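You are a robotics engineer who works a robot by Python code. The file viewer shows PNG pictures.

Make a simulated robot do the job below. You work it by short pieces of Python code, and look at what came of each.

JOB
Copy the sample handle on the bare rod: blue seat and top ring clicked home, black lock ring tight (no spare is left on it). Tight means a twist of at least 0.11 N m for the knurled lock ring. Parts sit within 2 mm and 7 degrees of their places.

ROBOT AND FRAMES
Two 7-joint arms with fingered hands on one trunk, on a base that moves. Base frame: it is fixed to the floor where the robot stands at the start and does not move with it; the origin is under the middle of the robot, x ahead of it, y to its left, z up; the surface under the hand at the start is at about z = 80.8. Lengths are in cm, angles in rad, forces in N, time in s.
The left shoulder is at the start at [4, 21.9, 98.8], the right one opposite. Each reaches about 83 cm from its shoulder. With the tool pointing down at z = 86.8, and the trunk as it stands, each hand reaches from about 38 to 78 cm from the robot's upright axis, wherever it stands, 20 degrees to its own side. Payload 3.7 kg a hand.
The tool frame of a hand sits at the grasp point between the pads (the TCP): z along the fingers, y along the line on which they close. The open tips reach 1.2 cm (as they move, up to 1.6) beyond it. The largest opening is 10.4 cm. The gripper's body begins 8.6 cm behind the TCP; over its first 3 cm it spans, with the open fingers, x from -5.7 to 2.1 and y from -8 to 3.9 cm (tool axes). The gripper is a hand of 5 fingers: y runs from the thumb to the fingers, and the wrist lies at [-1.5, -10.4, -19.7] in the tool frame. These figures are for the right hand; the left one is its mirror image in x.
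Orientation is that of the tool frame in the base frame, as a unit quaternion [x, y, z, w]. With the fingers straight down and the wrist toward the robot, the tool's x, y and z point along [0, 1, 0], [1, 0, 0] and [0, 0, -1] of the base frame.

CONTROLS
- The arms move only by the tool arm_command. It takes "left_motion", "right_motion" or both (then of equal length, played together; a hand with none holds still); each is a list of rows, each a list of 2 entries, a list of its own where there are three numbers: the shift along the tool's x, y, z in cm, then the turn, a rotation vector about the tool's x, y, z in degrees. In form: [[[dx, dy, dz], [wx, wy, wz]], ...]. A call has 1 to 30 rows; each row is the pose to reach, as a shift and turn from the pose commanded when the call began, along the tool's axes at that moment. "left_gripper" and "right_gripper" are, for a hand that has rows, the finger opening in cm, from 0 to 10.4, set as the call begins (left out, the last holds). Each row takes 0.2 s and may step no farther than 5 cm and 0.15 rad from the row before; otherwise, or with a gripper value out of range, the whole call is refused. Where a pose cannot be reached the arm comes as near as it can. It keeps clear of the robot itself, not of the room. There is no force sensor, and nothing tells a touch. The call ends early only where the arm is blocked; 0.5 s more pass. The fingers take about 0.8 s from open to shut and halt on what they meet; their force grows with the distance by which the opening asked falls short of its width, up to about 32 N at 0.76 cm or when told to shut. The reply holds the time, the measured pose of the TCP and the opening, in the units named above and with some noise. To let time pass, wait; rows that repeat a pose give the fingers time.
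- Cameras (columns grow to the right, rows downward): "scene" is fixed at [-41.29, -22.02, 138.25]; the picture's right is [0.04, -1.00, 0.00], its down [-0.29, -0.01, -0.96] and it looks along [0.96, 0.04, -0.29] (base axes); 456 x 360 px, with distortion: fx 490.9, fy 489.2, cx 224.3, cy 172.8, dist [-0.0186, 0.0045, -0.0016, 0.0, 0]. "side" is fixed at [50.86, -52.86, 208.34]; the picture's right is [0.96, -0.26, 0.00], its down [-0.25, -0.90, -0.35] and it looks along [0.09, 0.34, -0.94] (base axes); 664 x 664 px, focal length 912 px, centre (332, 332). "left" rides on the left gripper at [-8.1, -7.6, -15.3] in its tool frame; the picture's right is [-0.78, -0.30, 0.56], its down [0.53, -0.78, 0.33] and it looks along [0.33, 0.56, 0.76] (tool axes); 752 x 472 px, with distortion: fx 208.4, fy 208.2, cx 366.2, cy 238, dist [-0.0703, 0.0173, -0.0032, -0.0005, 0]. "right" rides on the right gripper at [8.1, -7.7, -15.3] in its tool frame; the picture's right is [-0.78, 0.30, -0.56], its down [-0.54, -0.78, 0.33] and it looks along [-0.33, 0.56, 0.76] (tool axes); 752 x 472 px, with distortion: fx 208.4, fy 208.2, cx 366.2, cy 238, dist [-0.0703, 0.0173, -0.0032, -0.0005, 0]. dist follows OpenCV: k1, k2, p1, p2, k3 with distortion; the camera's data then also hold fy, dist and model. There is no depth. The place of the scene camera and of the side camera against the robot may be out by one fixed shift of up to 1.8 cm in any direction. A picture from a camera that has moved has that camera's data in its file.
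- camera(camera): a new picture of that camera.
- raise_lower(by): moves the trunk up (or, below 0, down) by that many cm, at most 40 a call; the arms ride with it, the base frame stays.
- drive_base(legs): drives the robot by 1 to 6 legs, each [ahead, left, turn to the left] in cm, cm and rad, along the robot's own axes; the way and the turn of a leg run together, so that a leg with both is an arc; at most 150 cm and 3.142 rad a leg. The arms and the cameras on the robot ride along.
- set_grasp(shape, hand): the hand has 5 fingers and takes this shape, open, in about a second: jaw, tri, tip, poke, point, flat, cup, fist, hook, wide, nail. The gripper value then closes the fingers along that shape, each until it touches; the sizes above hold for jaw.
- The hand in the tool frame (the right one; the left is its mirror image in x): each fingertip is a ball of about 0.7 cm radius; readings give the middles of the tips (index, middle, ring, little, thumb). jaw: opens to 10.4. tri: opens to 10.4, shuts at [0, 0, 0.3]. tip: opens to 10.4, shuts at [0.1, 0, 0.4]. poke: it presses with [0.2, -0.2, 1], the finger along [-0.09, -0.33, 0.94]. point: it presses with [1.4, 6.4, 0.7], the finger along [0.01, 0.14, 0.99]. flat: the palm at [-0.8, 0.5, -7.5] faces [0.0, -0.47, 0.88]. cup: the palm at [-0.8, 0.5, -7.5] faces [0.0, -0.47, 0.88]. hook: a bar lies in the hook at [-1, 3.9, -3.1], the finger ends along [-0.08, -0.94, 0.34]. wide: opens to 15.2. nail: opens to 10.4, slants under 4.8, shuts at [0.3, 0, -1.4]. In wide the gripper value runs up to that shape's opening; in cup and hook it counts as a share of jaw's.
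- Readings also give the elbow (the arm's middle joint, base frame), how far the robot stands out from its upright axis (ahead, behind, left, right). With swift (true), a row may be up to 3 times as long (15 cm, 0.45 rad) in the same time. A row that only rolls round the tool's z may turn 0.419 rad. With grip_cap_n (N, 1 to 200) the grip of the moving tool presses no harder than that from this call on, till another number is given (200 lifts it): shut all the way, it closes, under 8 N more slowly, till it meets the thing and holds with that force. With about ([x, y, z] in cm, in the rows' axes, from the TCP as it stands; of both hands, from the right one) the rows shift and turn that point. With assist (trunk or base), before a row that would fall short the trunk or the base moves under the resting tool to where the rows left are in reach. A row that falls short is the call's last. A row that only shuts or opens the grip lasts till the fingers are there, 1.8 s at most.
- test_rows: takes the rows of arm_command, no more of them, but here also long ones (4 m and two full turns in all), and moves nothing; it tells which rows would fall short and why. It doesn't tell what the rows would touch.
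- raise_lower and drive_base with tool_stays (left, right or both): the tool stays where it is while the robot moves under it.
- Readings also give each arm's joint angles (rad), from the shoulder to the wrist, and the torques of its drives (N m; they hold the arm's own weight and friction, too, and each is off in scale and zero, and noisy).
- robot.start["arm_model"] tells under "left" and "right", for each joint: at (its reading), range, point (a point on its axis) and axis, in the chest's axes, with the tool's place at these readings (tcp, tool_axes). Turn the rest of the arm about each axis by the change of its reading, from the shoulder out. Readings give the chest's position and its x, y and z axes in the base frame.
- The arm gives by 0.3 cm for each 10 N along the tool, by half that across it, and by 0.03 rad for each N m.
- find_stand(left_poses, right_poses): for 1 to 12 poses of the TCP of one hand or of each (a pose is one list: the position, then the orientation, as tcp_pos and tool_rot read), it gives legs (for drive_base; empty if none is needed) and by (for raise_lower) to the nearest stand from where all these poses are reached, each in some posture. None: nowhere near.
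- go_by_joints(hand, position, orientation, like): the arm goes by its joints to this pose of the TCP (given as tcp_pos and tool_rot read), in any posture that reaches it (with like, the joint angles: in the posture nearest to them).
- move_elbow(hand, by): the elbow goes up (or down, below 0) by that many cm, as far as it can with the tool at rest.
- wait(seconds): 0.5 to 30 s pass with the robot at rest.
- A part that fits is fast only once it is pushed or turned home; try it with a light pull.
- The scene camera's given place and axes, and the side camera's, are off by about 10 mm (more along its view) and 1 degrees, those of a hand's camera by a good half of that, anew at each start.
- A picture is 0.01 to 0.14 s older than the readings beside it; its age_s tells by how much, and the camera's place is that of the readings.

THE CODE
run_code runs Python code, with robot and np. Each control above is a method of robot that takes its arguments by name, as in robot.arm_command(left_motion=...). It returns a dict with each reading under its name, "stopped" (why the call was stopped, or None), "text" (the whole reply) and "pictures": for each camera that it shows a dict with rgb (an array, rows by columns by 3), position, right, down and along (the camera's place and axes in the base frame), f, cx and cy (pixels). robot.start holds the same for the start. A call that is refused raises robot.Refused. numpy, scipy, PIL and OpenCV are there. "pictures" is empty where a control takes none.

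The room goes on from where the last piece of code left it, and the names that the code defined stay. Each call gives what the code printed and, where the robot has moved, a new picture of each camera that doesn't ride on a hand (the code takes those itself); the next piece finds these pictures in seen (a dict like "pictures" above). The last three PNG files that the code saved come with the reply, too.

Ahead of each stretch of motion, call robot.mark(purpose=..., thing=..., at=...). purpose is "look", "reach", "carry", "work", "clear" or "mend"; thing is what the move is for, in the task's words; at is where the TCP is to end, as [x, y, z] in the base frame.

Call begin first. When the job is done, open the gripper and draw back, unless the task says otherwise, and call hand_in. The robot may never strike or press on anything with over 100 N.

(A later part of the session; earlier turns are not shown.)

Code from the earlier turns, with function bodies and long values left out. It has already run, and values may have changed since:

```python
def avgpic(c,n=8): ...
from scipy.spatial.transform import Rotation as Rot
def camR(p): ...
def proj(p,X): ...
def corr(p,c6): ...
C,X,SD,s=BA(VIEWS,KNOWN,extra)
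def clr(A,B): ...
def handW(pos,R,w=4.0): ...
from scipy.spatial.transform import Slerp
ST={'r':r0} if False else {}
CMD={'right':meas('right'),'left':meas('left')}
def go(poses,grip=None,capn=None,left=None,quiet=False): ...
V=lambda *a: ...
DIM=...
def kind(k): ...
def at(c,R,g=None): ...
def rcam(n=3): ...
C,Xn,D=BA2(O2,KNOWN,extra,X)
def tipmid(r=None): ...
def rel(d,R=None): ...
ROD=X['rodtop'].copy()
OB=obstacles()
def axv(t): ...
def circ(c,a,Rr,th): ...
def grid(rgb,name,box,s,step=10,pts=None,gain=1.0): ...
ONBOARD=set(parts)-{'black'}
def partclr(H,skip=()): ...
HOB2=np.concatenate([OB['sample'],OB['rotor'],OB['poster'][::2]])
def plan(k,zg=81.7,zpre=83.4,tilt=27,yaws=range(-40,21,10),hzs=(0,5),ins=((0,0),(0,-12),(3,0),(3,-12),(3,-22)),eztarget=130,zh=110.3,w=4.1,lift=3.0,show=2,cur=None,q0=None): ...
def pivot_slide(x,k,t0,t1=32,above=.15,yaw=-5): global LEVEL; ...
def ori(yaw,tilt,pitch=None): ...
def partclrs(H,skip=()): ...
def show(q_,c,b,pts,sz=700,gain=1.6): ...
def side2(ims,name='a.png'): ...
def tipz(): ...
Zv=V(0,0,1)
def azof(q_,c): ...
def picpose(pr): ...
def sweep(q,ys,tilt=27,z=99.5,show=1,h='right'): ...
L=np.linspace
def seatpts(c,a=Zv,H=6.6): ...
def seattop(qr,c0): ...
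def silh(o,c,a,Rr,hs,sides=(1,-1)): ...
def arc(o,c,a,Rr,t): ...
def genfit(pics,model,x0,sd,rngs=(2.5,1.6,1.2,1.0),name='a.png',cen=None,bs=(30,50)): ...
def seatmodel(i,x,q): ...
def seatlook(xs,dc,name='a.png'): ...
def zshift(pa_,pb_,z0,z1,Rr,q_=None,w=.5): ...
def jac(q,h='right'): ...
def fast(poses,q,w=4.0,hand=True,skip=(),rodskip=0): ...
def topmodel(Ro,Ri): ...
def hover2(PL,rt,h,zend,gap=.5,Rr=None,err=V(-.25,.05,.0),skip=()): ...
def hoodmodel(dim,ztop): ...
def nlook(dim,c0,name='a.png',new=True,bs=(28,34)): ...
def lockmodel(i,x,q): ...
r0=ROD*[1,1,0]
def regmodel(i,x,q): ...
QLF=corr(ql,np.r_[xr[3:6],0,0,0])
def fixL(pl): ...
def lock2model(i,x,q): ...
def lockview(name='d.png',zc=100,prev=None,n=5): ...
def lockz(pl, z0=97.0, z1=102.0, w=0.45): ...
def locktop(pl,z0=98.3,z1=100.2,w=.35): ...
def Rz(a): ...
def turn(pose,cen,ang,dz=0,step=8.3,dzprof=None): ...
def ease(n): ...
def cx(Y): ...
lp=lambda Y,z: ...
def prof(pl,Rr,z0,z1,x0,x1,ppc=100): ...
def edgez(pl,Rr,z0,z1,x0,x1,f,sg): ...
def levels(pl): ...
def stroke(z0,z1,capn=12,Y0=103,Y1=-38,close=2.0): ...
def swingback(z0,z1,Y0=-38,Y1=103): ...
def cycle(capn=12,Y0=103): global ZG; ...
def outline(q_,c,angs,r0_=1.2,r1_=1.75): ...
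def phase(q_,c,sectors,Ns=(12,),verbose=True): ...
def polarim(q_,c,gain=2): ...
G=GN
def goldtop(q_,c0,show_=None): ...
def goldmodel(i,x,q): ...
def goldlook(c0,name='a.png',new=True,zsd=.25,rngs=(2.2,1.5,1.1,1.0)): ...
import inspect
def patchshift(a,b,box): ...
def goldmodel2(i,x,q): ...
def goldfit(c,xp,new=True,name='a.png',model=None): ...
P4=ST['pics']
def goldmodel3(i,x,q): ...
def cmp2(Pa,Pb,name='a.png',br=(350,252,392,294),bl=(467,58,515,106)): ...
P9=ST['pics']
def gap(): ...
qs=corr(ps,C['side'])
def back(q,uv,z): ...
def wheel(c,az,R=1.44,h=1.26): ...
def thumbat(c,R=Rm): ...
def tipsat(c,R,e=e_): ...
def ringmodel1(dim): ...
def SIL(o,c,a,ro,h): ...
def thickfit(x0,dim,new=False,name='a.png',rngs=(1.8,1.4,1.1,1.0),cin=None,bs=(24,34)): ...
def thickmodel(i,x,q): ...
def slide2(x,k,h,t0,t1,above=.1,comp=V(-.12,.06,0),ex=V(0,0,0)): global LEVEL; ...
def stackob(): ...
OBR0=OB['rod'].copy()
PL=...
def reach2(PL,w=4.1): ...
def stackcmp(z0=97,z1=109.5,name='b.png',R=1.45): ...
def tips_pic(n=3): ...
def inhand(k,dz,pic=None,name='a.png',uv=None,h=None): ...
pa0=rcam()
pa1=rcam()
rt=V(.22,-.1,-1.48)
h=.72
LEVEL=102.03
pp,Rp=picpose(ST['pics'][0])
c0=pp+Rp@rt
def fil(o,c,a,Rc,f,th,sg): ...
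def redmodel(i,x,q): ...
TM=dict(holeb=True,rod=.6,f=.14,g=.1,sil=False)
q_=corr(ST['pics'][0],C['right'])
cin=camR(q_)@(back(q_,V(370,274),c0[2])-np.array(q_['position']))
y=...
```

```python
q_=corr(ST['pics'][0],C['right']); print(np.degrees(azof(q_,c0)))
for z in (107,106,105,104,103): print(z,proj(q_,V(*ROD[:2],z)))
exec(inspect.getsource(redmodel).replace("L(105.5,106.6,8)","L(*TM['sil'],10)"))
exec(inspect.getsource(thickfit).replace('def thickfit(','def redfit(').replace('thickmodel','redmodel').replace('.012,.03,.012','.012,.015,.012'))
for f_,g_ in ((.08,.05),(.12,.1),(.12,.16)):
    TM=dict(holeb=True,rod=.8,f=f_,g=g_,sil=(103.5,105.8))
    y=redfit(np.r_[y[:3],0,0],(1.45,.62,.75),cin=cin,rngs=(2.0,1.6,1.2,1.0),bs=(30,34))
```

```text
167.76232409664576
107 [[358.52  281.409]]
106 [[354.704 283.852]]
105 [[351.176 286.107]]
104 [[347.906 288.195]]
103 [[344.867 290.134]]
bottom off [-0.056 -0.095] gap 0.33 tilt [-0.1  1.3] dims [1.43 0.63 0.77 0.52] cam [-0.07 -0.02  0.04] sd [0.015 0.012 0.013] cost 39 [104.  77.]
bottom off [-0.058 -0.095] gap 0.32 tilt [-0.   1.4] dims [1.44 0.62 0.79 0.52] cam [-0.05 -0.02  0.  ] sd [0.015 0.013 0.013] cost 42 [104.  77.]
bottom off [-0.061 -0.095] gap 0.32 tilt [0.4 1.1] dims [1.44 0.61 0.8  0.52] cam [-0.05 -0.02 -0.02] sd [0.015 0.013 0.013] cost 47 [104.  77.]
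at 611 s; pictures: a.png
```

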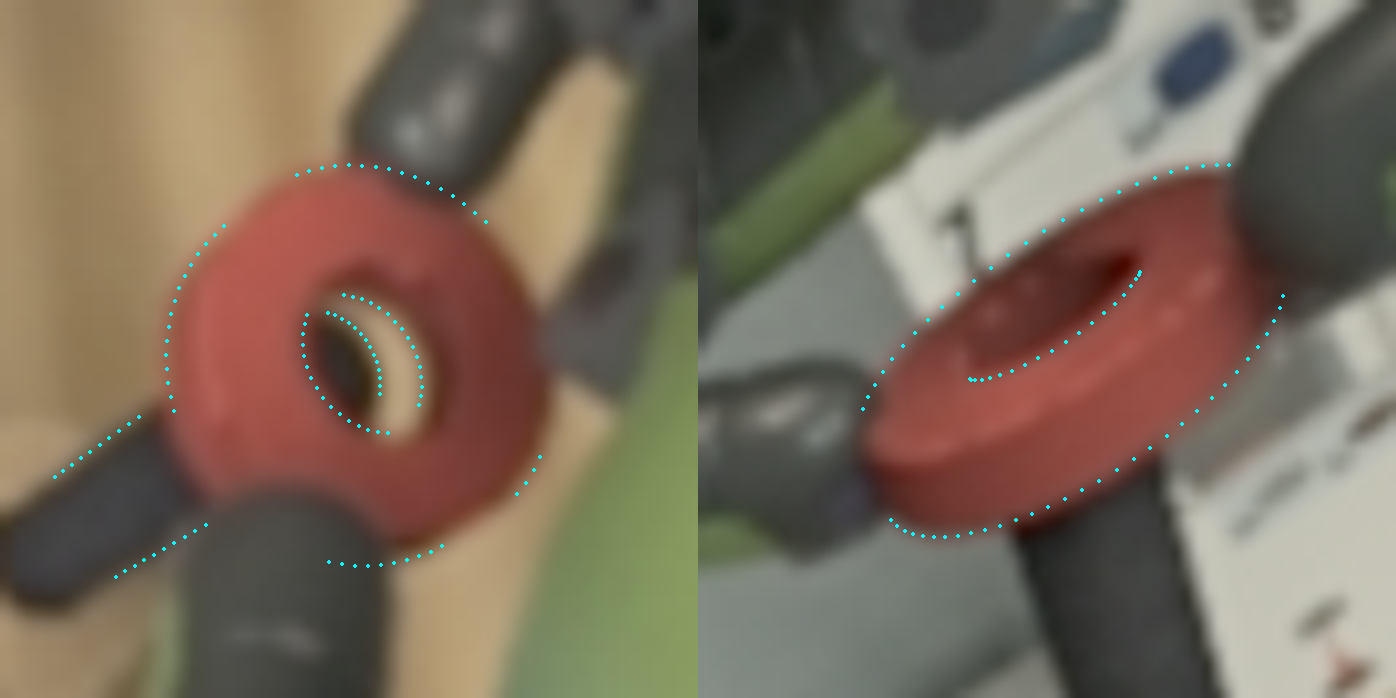

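```python
TM=dict(holeb=True,rod=.9,f=.08,g=.05,sil=(103.5,105.6))
y=redfit(np.r_[y[:3],0,0],(1.44,.625,.76),cin=cin,bs=(30,34),name=None); cin=ST['cin']
y0=y.copy(); d=V(.06,.095,-.26)
r=go([rel(d*[.85,.85,.5]),rel(d)],quiet=True)
y=redfit(np.r_[y0[:3]+d,y0[3:5]],(1.44,.625,.76),new=True,cin=cin,bs=(30,34),name=None)
y=redfit(y,(1.44,.625,.76),cin=cin,bs=(26,34))
```

```text
bottom off [-0.058 -0.093] gap 0.33 tilt [-0.   1.2] dims [1.43 0.63 0.78 0.52] cam [-0.06 -0.01  0.07] sd [0.015 0.012 0.013] cost 37 [105.  77.]
bottom off [ 0.074 -0.077] gap 0.14 tilt [0.2 1.3] dims [1.43 0.63 0.78 0.52] cam [ 0.13 -0.    0.05] sd [0.015 0.012 0.013] cost 34 [104.  75.]
bottom off [ 0.075 -0.079] gap 0.14 tilt [0.2 1.3] dims [1.43 0.63 0.78 0.52] cam [0.   0.01 0.06] sd [0.015 0.012 0.013] cost 34 [104.  75.]
at 612 s; pictures: scene, side, a.png
```

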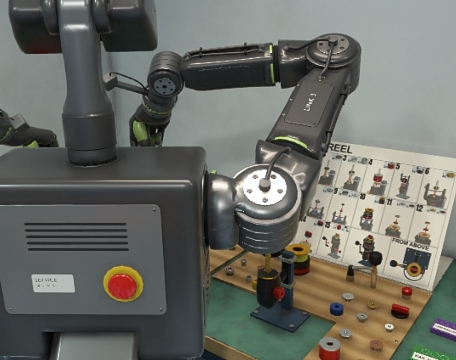

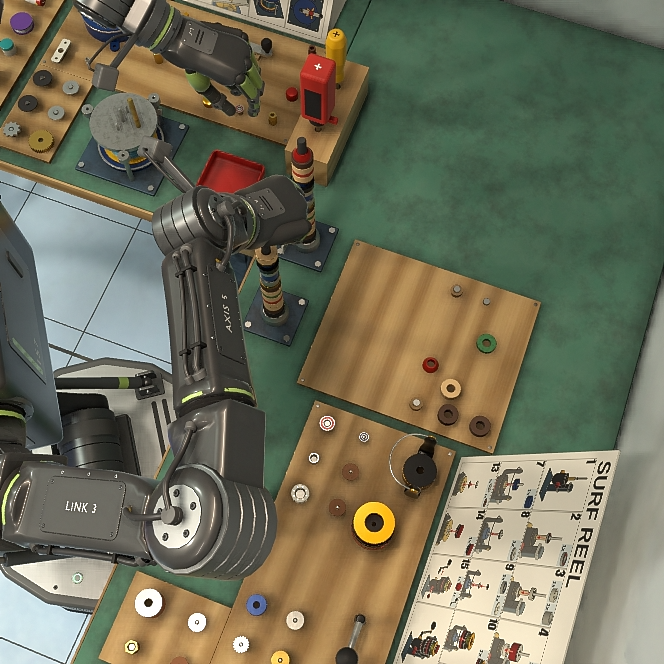

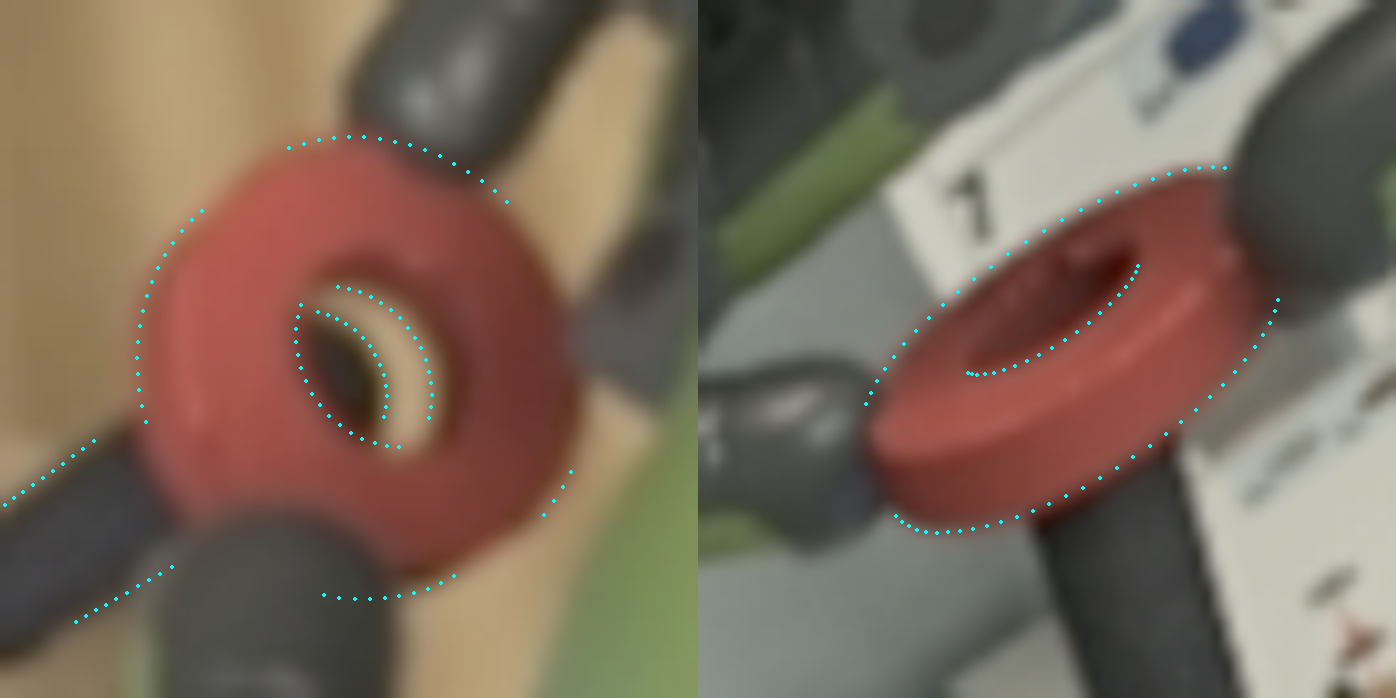

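```python
y0=y.copy(); d=V(-.06,.075,-.08)
r=go([rel(d*[1,1,.5]),rel(d)],quiet=True)
y=redfit(np.r_[y0[:3]+d,y0[3:5]],(1.44,.625,.76),new=True,cin=cin,bs=(30,34),name=None)
y=redfit(y,(1.44,.625,.76),cin=cin,bs=(26,34))
```

```text
bottom off [0.014 0.024] gap 0.03 tilt [0.5 1.3] dims [1.43 0.63 0.78 0.51] cam [-0.03 -0.01 -0.  ] sd [0.015 0.012 0.013] cost 40 [104.  76.]
bottom off [0.013 0.024] gap 0.03 tilt [0.4 1.3] dims [1.43 0.63 0.78 0.51] cam [-0.   -0.   -0.01] sd [0.015 0.012 0.013] cost 40 [104.  76.]
at 612 s; pictures: scene, side, a.png
```

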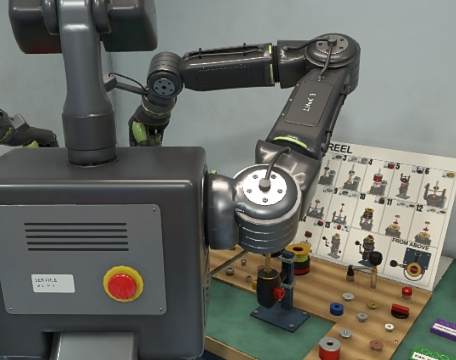

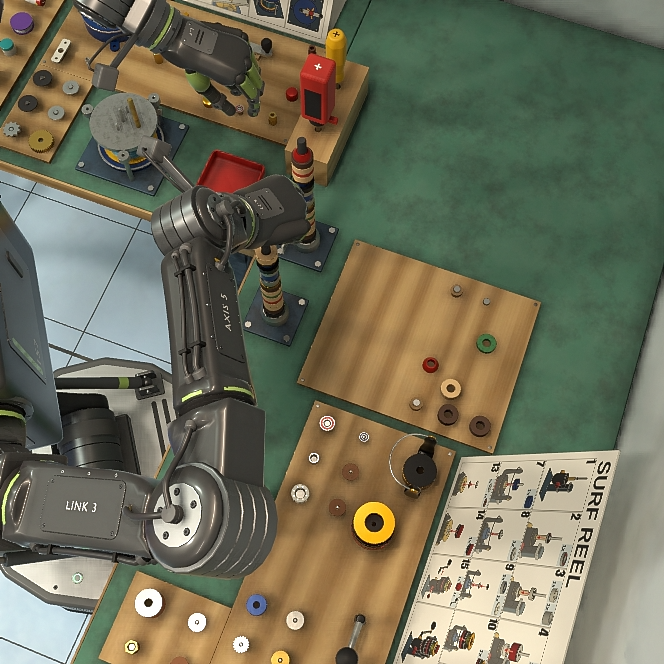

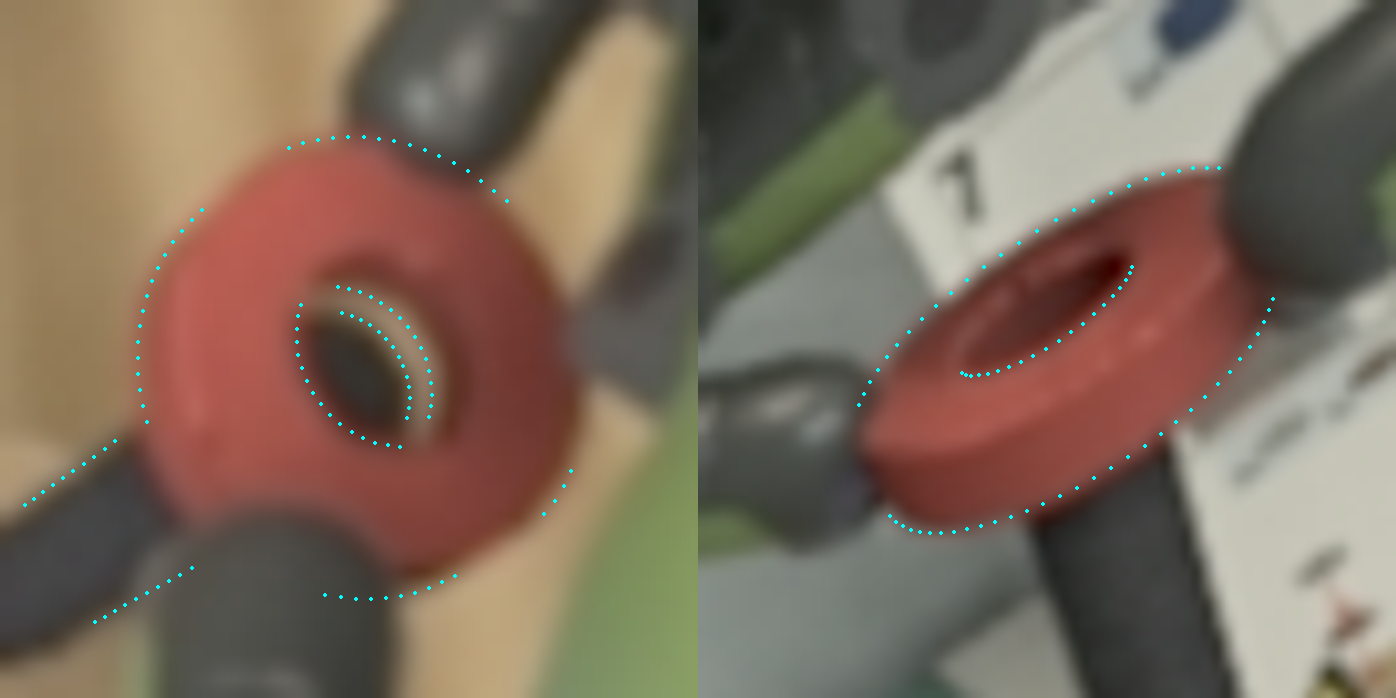

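```python
y0=y.copy(); d=V(-.015,-.005,-.5)
r=go([rel(d*[1,1,.2]),rel(d*[1,1,.55]),rel(d)],quiet=True)
TM['holeb']=False
y=redfit(np.r_[y0[:3]+d,y0[3:5]],(1.44,.625,.76),new=True,cin=cin,bs=(26,34)); print(gap())
xt=y.copy(); xt[:2]=ROD[:2]
for t1 in (18,22,25): P=pivot_slide(xt,'red1',10,t1,above=.1)
```

```text
bottom off [-0.014 -0.019] gap -0.45 tilt [-0.6  5.4] dims [1.42 0.63 0.77 0.53] cam [-0.02 -0.   -0.02] sd [0.016 0.013 0.014] cost 31 [80. 76.]
3.928014765756361
rod clearance [0.55, 0.4, 0.03, -0.1, -0.06, 0.04, -0.03, 0.03]
slide 6.38 {'arm': 12.1, 'rod': 99.0, 'hand': 99.0, 'part': 99.0, 'mg': 0.39, 'q6': 0.91, 'er': 0.0, 'ez': 124.3}
rod clearance [0.55, 0.4, 0.06, -0.02, 0.05, 0.11, 0.06, 0.13]
slide 6.38 {'arm': 12.1, 'rod': 99.0, 'hand': 99.0, 'part': 99.0, 'mg': 0.39, 'q6': 0.86, 'er': 0.0, 'ez': 123.3}
rod clearance [0.55, 0.4, 0.08, 0.04, 0.12, 0.16, 0.13, 0.18]
slide 6.38 {'arm': 12.0, 'rod': 99.0, 'hand': 99.0, 'part': 99.0, 'mg': 0.38, 'q6': 0.83, 'er': 0.0, 'ez': 122.5}
at 613 s; pictures: scene, side, a.png
```

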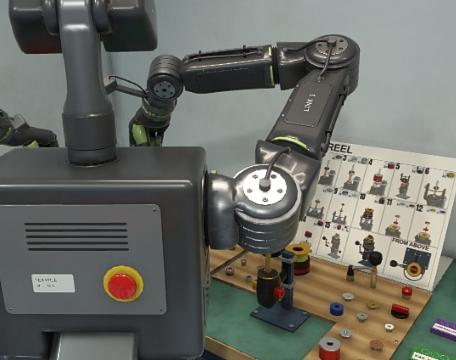

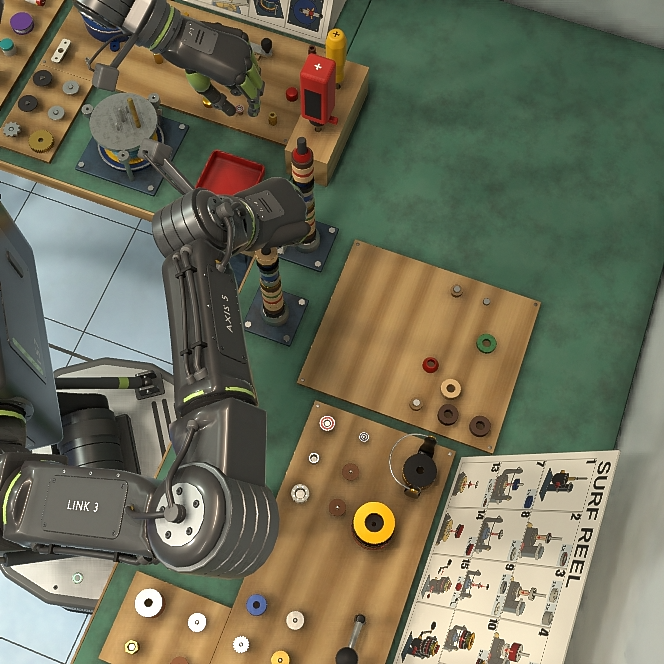

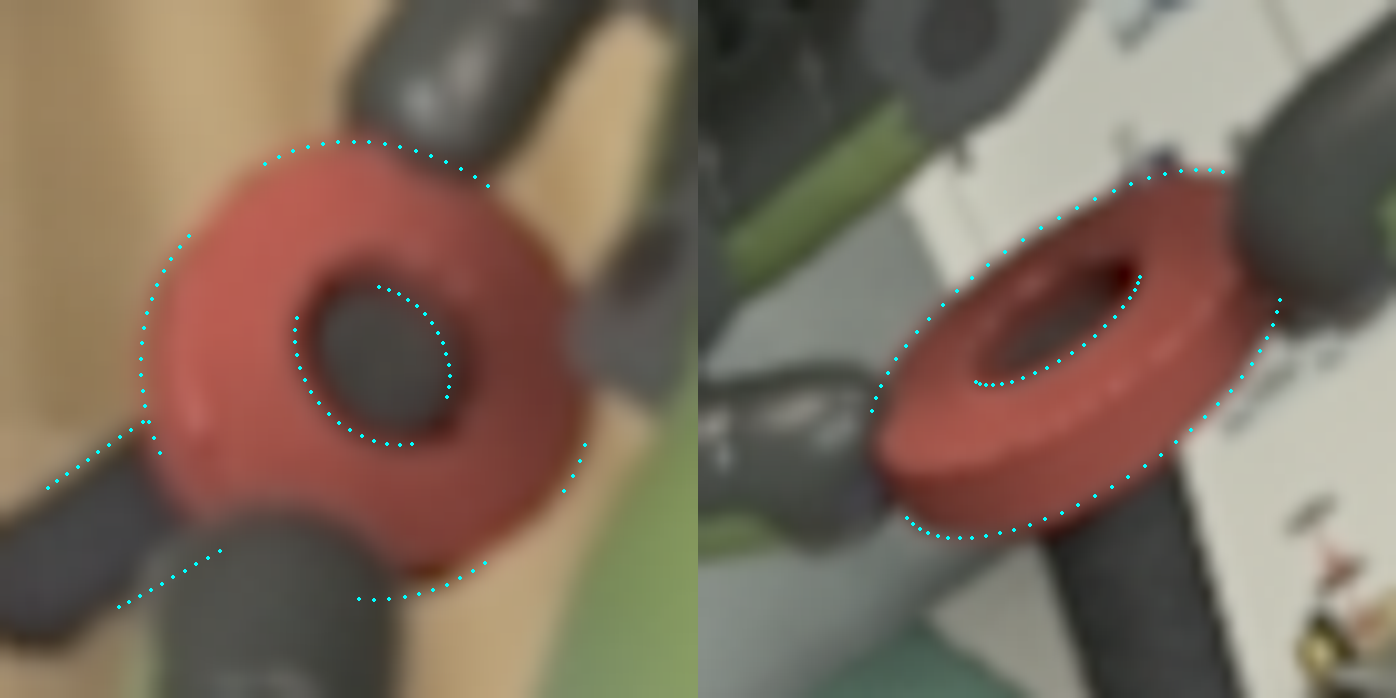

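```python
r=slide2(y,'red1',.75,10,27,above=.1,comp=V(-.1,.06,0),ex=V(.0,.02,0))
```

```text
rod clearance [0.54, 0.44, 0.14, 0.13, 0.23, 0.25, 0.23, 0.27]
slide 6.33 {'arm': 11.9, 'rod': 99.0, 'hand': 99.0, 'part': 99.0, 'mg': 0.38, 'q6': 0.8, 'er': 0.0, 'ez': 121.9}
t 615.3 stop None tcp [ 56.61   0.39 101.64] err [-0.278  0.078 -0.026] rot [ 0.1  -0.17  0.08] w 2.29 elbow [45.92, -41.93, 121.86] chest z 112.27
   q [1.953, 0.628, -1.766, 2.149, 1.316, -0.803, 1.494] tq [11.6, -1.03, 5.87, -0.44, -0.31, 0.46, 0.0] tips [0.24, 1.69, -1.27] [0.22, -2.23, -1.52]
gap 3.928014765756361
at 615 s; pictures: scene, side, c.png
```

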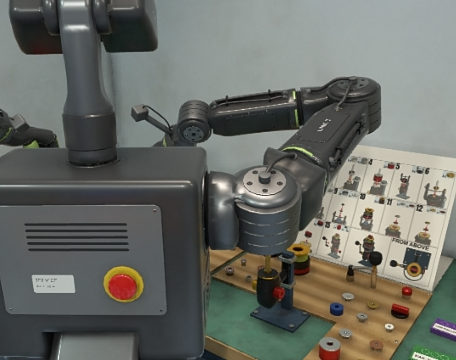

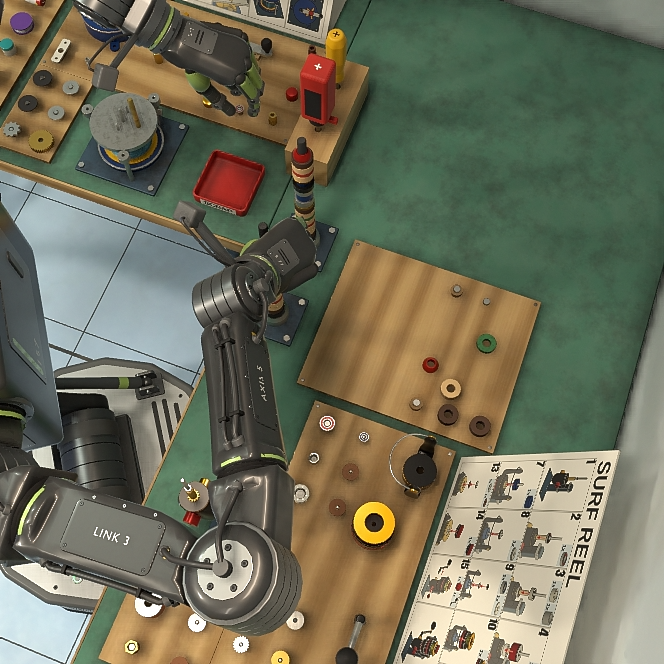

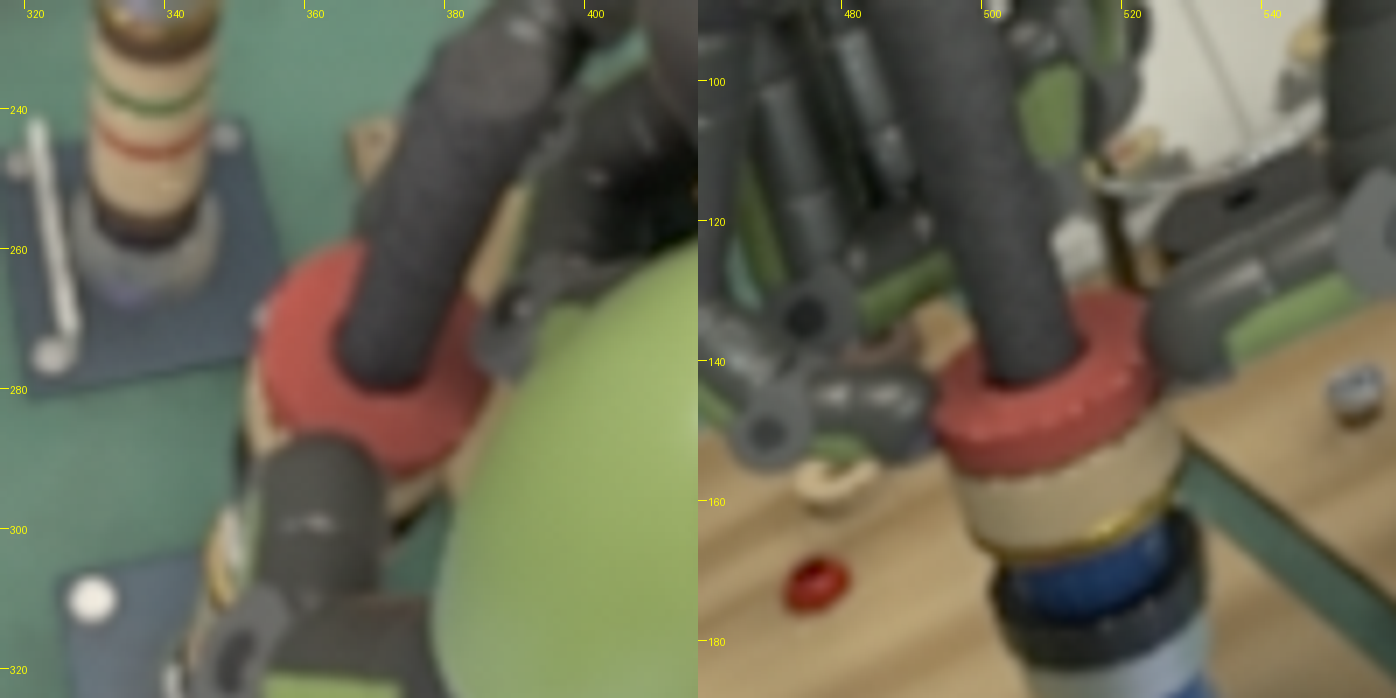

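```python
ONBOARD.discard('red1'); print(LEVEL); OB['rod']=np.r_[OBR0,stackob()]
X['peg']=V(73.34,-19.3,81.6)
for kk in ('corkF','brown3'):
  for tilt in (0,6,12,18):
    row=[]
    for yw in range(-20,51,10):
        p_,R_=at(V(*X[kk][:2],81.6),ori(yw,tilt)); H=handW(p_,R_,3.8)
        row.append('%5.2f/%4.1f'%(partclr(H,(kk,'corkF')),clr(H,HOB2)))
    print(kk,tilt,' '.join(row))
```

```text
102.78
corkF 0  0.86/ 3.2  0.94/ 3.2  1.05/ 3.1  0.90/ 3.0  0.45/ 3.0 -0.02/ 2.8 -0.62/ 2.8 -0.85/ 2.9
corkF 6  0.66/ 2.2  0.75/ 2.4  0.83/ 2.2  0.90/ 2.3  0.45/ 2.3 -0.05/ 2.4 -0.65/ 2.7 -0.85/ 2.9
corkF 12  0.36/ 1.2  0.42/ 1.3  0.51/ 1.3  0.60/ 1.6  0.45/ 1.7 -0.09/ 2.0 -0.68/ 2.6 -0.85/ 2.9
corkF 18  0.03/ 0.3  0.08/ 0.3  0.10/ 0.5  0.13/ 1.0  0.36/ 1.2 -0.11/ 1.8 -0.71/ 2.7 -0.85/ 2.4
brown3 0 -0.28/ 0.7  0.13/ 1.0  0.47/ 1.1  0.66/ 0.4  0.82/-0.1  0.83/-0.6  0.99/-0.7  1.13/-0.4
brown3 6 -0.31/ 0.1  0.08/ 0.6  0.30/ 0.7  0.47/ 0.1  0.51/-0.5  0.51/-0.7  0.64/-0.6  0.78/-0.2
brown3 12 -0.35/-0.3  0.04/ 0.1  0.13/ 0.3  0.18/-0.3  0.18/-0.7  0.18/-0.8  0.29/-0.5  0.42/ 0.1
brown3 18 -0.38/-0.6 -0.06/-0.2 -0.16/-0.2 -0.16/-0.7 -0.16/-0.9 -0.16/-0.8 -0.06/-0.3  0.06/ 0.1
at 615 s; pictures: none, as the robot has not moved
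```

```python
del X['peg']
for kk in ('brown4',):
  for tilt in (0,6,12,18):
    row=[]
    for yw in range(-30,51,10):
        p_,R_=at(V(*X[kk][:2],81.6),ori(yw,tilt)); H=handW(p_,R_,3.8)
        row.append('%5.2f/%4.1f'%(partclr(H,(kk,'corkF')),clr(H,HOB2)))
    print(kk,tilt,' '.join(row))
PL=plan('corkF',yr=20,zg=81.55,zpre=83.6,tilt=10,yaws=(0,5,10,15),hzs=(0,4),ins=((0,0),(-3,0),(0,-12)),eztarget=128,w=3.9,show=4)
print([np.round(p_[0],1).tolist() for p_ in PL['pb']])
```

```text
brown4 0 -0.73/-0.6 -0.63/-0.7 -0.02/-0.5  0.71/-0.1  1.36/ 0.3  1.86/ 0.1  2.31/-0.0  2.74/-0.5  3.15/-0.6
brown4 6 -0.72/-1.1 -0.62/-1.5  0.04/-0.9  0.77/-0.3  1.40/-0.7  1.86/-0.8  2.31/-0.7  2.74/-1.3  3.16/-1.4
brown4 12 -0.73/-1.3 -0.60/-2.0  0.09/-1.2  0.83/-0.7  1.41/-1.5  1.86/-1.5  2.31/-1.6  2.74/-2.4  3.16/-1.8
brown4 18 -0.78/-1.4 -0.58/-1.9  0.14/-1.0  0.86/-0.9  1.41/-1.8  1.86/-1.7  2.30/-2.1  2.74/-2.7  3.15/-2.8
corkF cost 40.7 yaw 0 hz 0 side -3 dy 0 {'arm': 7.0, 'rod': 3.0, 'hand': 2.1, 'part': 0.57, 'mg': 0.38, 'q6': 0.63, 'er': 0.0, 'ez': 111.7} {'arm': 7.3, 'rod': 3.5, 'hand': 2.3, 'part': 1.32, 'mg': 0.5, 'q6': 0.64, 'er': 0.0, 'ez': 128.5}
corkF cost 40.7 yaw 5 hz 0 side -3 dy 0 {'arm': 7.1, 'rod': 3.0, 'hand': 2.1, 'part': 0.59, 'mg': 0.38, 'q6': 0.58, 'er': 0.0, 'ez': 111.6} {'arm': 7.4, 'rod': 3.6, 'hand': 2.4, 'part': 1.14, 'mg': 0.5, 'q6': 0.59, 'er': 0.0, 'ez': 128.8}
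corkF cost 40.8 yaw 10 hz 0 side -3 dy 0 {'arm': 7.0, 'rod': 3.0, 'hand': 2.0, 'part': 0.66, 'mg': 0.38, 'q6': 0.53, 'er': 0.0, 'ez': 111.4} {'arm': 7.4, 'rod': 3.7, 'hand': 2.6, 'part': 0.96, 'mg': 0.5, 'q6': 0.55, 'er': 0.0, 'ez': 129.1}
corkF cost 41.0 yaw 0 hz 0 side 0 dy 0 {'arm': 7.0, 'rod': 3.0, 'hand': 2.1, 'part': 0.57, 'mg': 0.38, 'q6': 0.63, 'er': 0.0, 'ez': 111.7} {'arm': 7.3, 'rod': 4.7, 'hand': 2.3, 'part': 1.32, 'mg': 0.5, 'q6': 0.64, 'er': 0.0, 'ez': 128.9}
[[57.3, -0.6, 101.8], [58.1, -2.3, 101.9], [60.3, -3.8, 101.3], [62.7, -5.5, 99.9], [64.8, -7.2, 98.0], [66.9, -8.9, 96.1], [69.0, -10.6, 94.2], [71.1, -12.3, 92.2], [73.2, -14.1, 90.3], [75.3, -15.8, 88.4], [77.3, -17.5, 86.5], [78.5, -18.4, 84.6], [78.6, -18.5, 83.0], [78.6, -18.5, 82.1]]
at 615 s; pictures: none, as the robot has not moved
```

```python
k='corkF'; PL=plan('corkF',yr=20,zg=81.55,zpre=83.3,tilt=10,yaws=(5,),hzs=(0,),ins=((-3,0),(0,0)),eztarget=128,w=3.9,show=1)
r=reach2(PL,3.9)
tp=tips_pic(); print(tp,tipmid())
d,rt=inhand(k,82.04-(tp[2]+tipz())/2,name='c.png')
q_=rcam(); grid(q_['rgb'],'a.png',(310,200,470,360),5,step=0,gain=1.6)
stackcmp()
```

```text
corkF cost 40.8 yaw 5 hz 0 side -3 dy 0 {'arm': 7.1, 'rod': 3.0, 'hand': 2.1, 'part': 0.59, 'mg': 0.38, 'q6': 0.58, 'er': 0.0, 'ez': 111.6} {'arm': 7.4, 'rod': 3.6, 'hand': 2.4, 'part': 1.14, 'mg': 0.5, 'q6': 0.59, 'er': 0.0, 'ez': 128.8}
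t 619.4 stop None tcp [ 78.39 -18.33  81.88] err [-0.178  0.163  0.051] rot [-0.09 -0.1  -0.13] w 3.81 elbow [48.0, -41.73, 112.73] chest z 112.53
   q [1.606, 0.616, -2.014, 1.428, 1.147, -0.607, 1.105] tq [15.62, -1.31, 6.08, -0.08, -0.4, 0.42, 0.03] tips [0.06, 2.7, -1.29] [0.17, -2.77, -1.46]
[ 78.363 -18.45   83.07 ] [ 78.363 -18.456  83.254]
px [366.5 275.1] side -0.11 along 0.25 world [ 0.26 -0.09] tool [-0.06  0.21 -0.36]
at 619 s; pictures: scene, side, c.png, a.png, b.png
```

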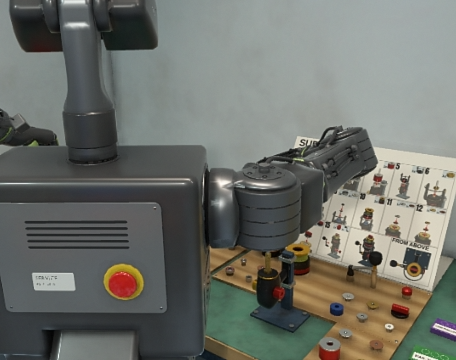

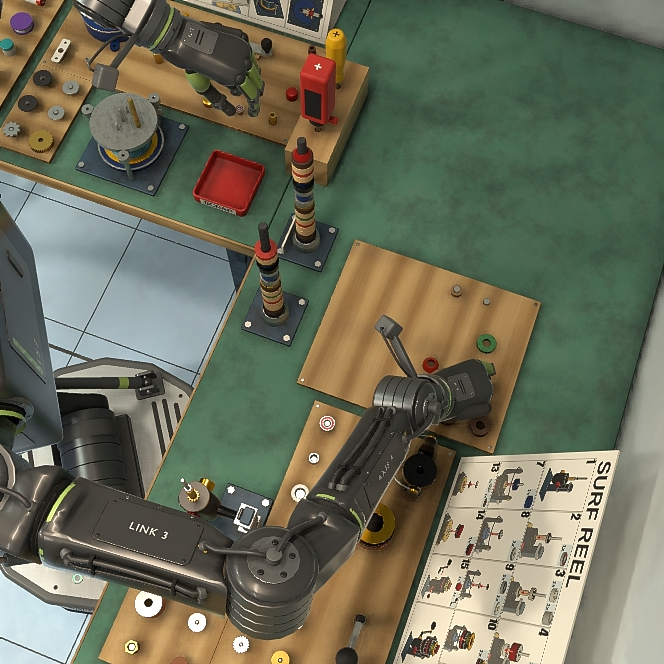

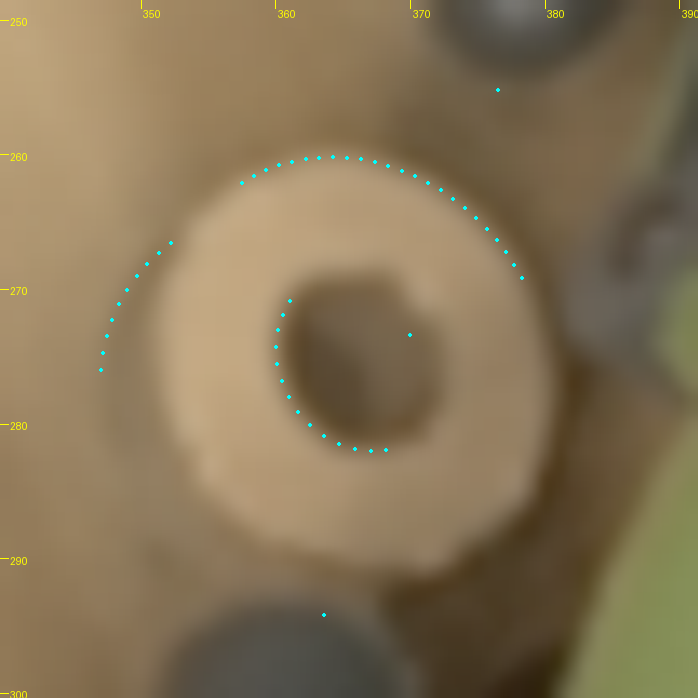

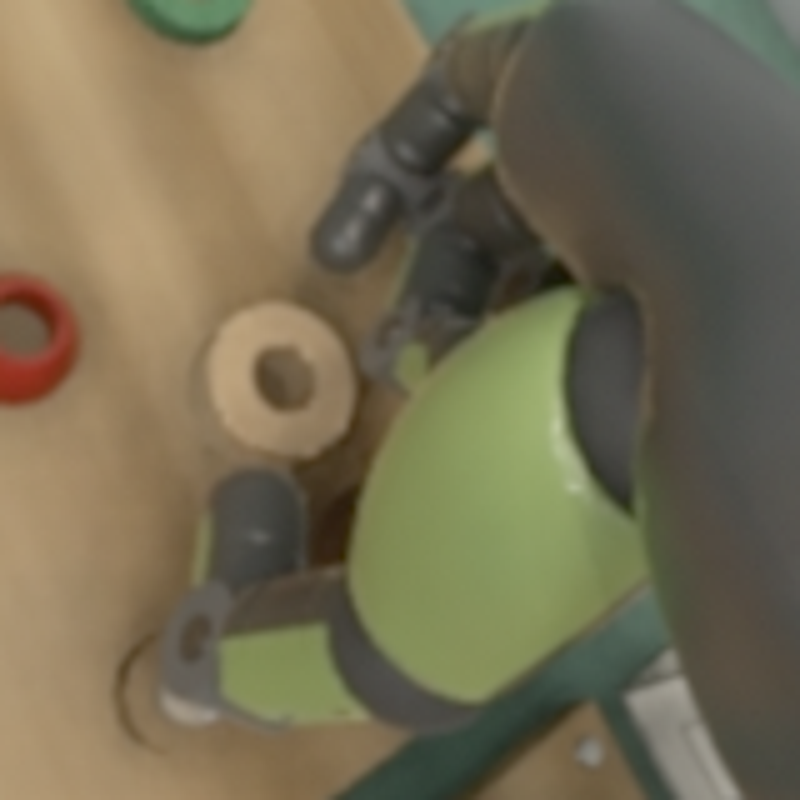

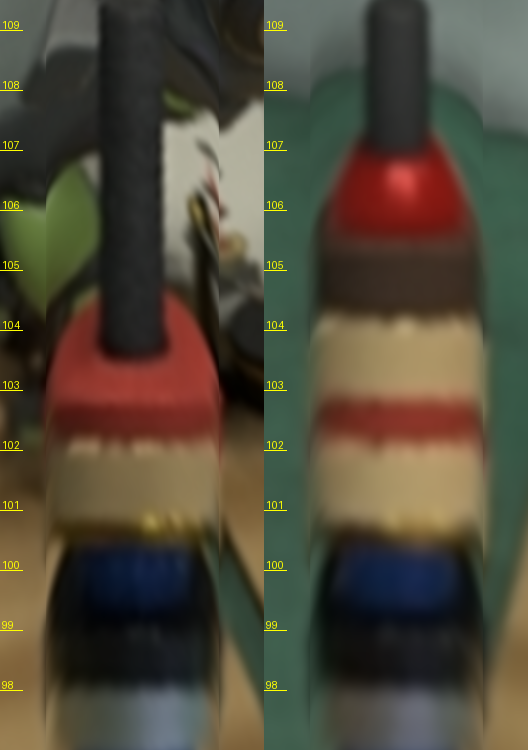

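```python
pl=fixL(avgpic('left',4)); pg=V(73.34,-19.3,81.6)
pts=np.concatenate([circ(V(pg[0],pg[1],z),Zv,.55,L(0,6.28,14)) for z in (80.8,81.6)])
qs0=corr(P4[1],np.zeros(6))
side2([show(q_,pg,22,pts,460,1.6),show(fixL(P9[1]),pg,14,pts,460,1.6),show(qs,pg,14,pts,460,1.2)])
print({k_:np.round(v,2) for k_,v in X.items() if k_.startswith('bolt') or k_.startswith('gold')})
a=show(fixL(P9[1]),V(84.4,-3.7,81.6),14,np.concatenate([circ(V(84.4,-3.7,z),Zv,.55,L(0,6.28,14)) for z in (80.8,81.6)]),460,1.6)
b=show(rcam(),V(84.4,-3.7,81.6),16,np.concatenate([circ(V(84.4,-3.7,z),Zv,.55,L(0,6.28,14)) for z in (80.8,81.6)]),460,1.6)
side2([a,b],'b.png')
side2([show(q_,pg,22,pts,460,1.6),show(fixL(P9[1]),pg,14,pts,460,1.6),show(qs,pg,14,pts,460,1.2)],'c.png')
```

```text
{'gold1': array([84.39, -3.71, 81.8 ]), 'gold2': array([ 75.92, -14.98,  81.56]), 'bolt9': array([88.3, -6.5, 81.6])}
at 619 s; pictures: b.png, a.png, c.png
```

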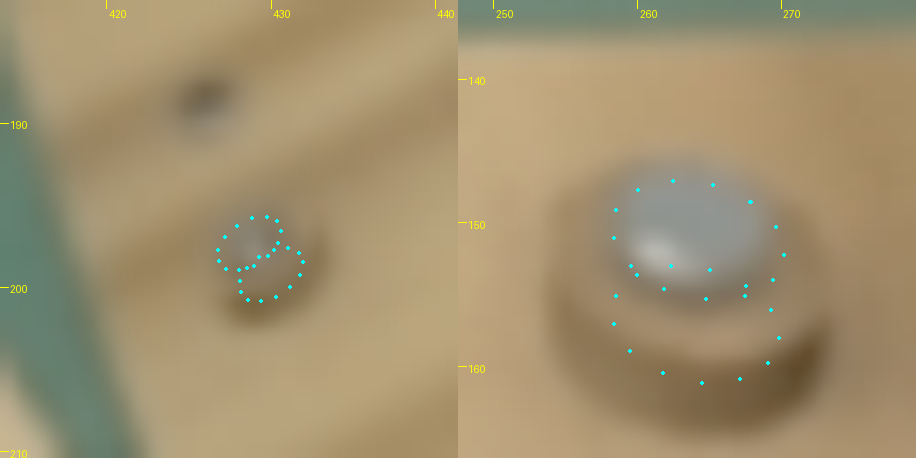

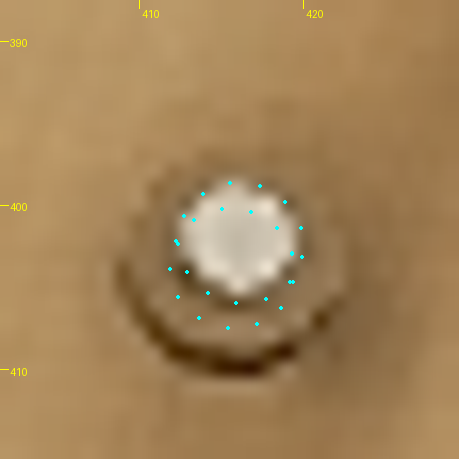

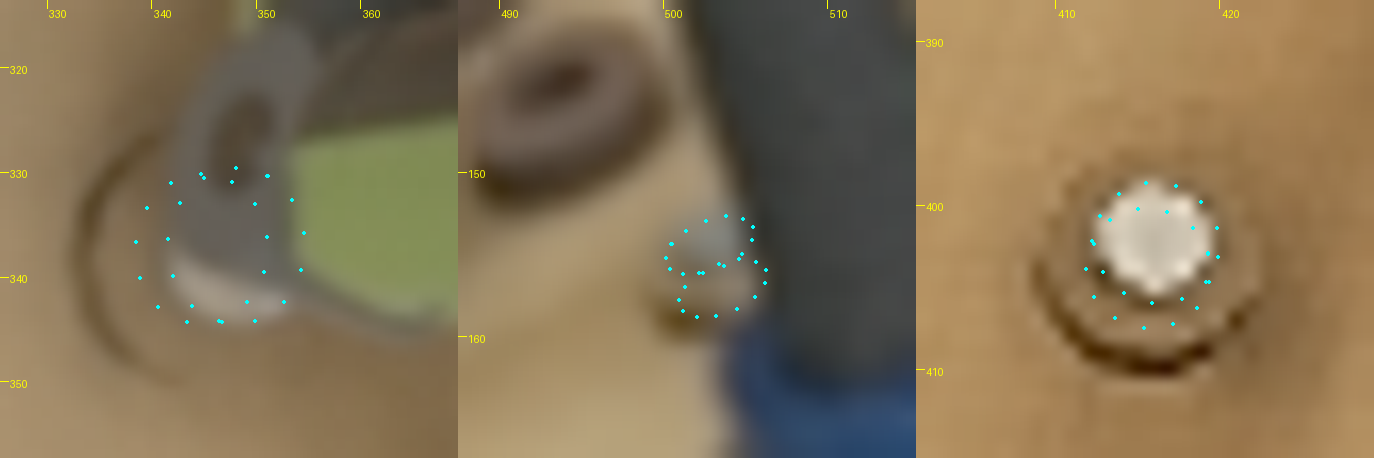

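```python
DIM['ped']=(1.0,.001,.6)
X['bolt7']=V(73.34,-19.3,81.6); X['ped7']=V(73.34,-19.3,81.3); ONBOARD|={'bolt7','ped7'}
print(kind('ped7'),kind('bolt7'))
cF=V(78.6,-18.54,0)
for tilt in (4,8,12):
  for yw in (-25,-20,-15,-10,-5,15,20,24):
    p_,R_=at(V(cF[0],cF[1],81.55),ori(yw,tilt)); H=handW(p_,R_,3.8)
    print(tilt,yw,partclrs(H,('corkF',)),'%.1f'%clr(H,HOB2))
```

```text
ped bolt
4 -25 {'ped7': 0.85, 'brown3': 0.66, 'bolt7': 1.18} 2.5
4 -20 {'ped7': 0.53, 'brown3': 0.69, 'bolt7': 0.82} 2.5
4 -15 {'ped7': 0.24, 'brown3': 0.73, 'bolt7': 0.49} 2.5
4 -10 {'ped7': 0.02, 'brown3': 0.78, 'bolt7': 0.18} 2.6
4 -5 {'ped7': -0.12, 'brown3': 0.84, 'bolt7': -0.07} 2.5
4 15 {'ped7': -0.09, 'brown3': 0.62, 'bolt7': -0.0} 2.6
4 20 {'ped7': 0.08, 'brown3': 0.39, 'bolt7': 0.26} 2.5
4 24 {'ped7': 0.27, 'brown3': 0.21, 'bolt7': 0.52} 2.5
8 -25 {'ped7': 0.8, 'brown3': 0.48, 'brown4': 1.06, 'bolt7': 1.13} 1.9
8 -20 {'ped7': 0.48, 'brown3': 0.56, 'brown4': 1.0, 'bolt7': 0.78} 1.9
8 -15 {'ped7': 0.2, 'brown3': 0.57, 'brown4': 0.99, 'bolt7': 0.44} 1.9
8 -10 {'ped7': -0.02, 'brown3': 0.61, 'brown4': 1.02, 'bolt7': 0.14} 2.0
8 -5 {'ped7': -0.15, 'brown3': 0.68, 'brown4': 0.96, 'bolt7': -0.1} 1.9
8 15 {'ped7': -0.09, 'brown3': 0.62, 'brown4': 1.08, 'bolt7': 0.01} 2.1
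8 20 {'ped7': 0.08, 'brown3': 0.39, 'brown4': 1.19, 'bolt7': 0.29} 2.1
8 24 {'ped7': 0.28, 'brown3': 0.21, 'bolt7': 0.55} 2.1
12 -25 {'ped7': 0.75, 'brown3': 0.26, 'brown4': 0.88, 'bolt7': 1.08} 1.2
12 -20 {'ped7': 0.43, 'brown3': 0.34, 'brown4': 0.8, 'bolt7': 0.73} 1.2
12 -15 {'ped7': 0.15, 'brown3': 0.36, 'brown4': 0.79, 'bolt7': 0.39} 1.4
12 -10 {'ped7': -0.06, 'brown3': 0.38, 'brown4': 0.68, 'bolt7': 0.09} 1.3
12 -5 {'ped7': -0.18, 'brown3': 0.46, 'brown4': 0.61, 'bolt7': -0.14} 1.2
12 15 {'ped7': -0.1, 'brown3': 0.62, 'brown4': 0.72, 'bolt7': 0.03} 1.6
12 20 {'ped7': 0.09, 'brown3': 0.39, 'brown4': 0.84, 'bolt7': 0.31} 1.7
12 24 {'ped7': 0.3, 'brown3': 0.2, 'brown4': 0.92, 'bolt7': 0.57} 1.8
at 619 s; pictures: none, as the robot has not moved
```

```python
R0=CMD['right'][1]; g0=CMD['right'][0]+R0@G; R1=ori(-19,7)
sl_=Slerp([0,1],Rot.from_matrix([R0,R1]))
dxy=V(.24,-.11,0)
pa=[at(g0+dxy*t+[0,0,-dz_],sl_(t).as_matrix()) for t,dz_ in ((.27,.1),(.56,.25),(.85,.5),(1,.85))]
q,b=fast(pa+[at(g0+dxy+[0,0,-1.8],R1)],np.array(ST['r']['right_joint angles']),3.9,skip=('corkF',)); print(b)
assert b['er']<.2 and b['arm']>2 and b['part']>.3
r=go(pa); tp=tips_pic(); print(tp,tipmid(),(CMD['right'][0]+R1@G))
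d,rt=inhand(k,82.04-(tp[2]+tipz()+(CMD['right'][0]+R1@G)[2]+.05)/3,name='c.png')
```

```text
{'arm': 6.1, 'rod': 14.8, 'hand': 2.8, 'part': 0.43, 'mg': 0.55, 'q6': 0.69, 'er': 0.0, 'ez': 111.6}
t 620.5 stop None tcp [ 78.6  -18.55  81.05] err [-0.184  0.138  0.07 ] rot [ 0.4  -0.45 -0.1 ] w 3.81 elbow [48.99, -39.38, 112.08] chest z 112.55
   q [1.58, 0.524, -1.988, 1.457, 0.899, -0.955, 1.669] tq [16.24, -0.91, 5.81, -0.26, -0.57, -0.09, -0.07] tips [0.06, 2.7, -1.29] [0.17, -2.77, -1.46]
[ 78.551 -18.605  82.371] [ 78.539 -18.599  82.428] [ 78.778 -18.611  82.45 ]
px [367.7 273.5] side 0.04 along 0.09 world [0.1  0.01] tool [ 0.24  0.06 -1.05]
at 621 s; pictures: scene, side, a.png, c.png
```

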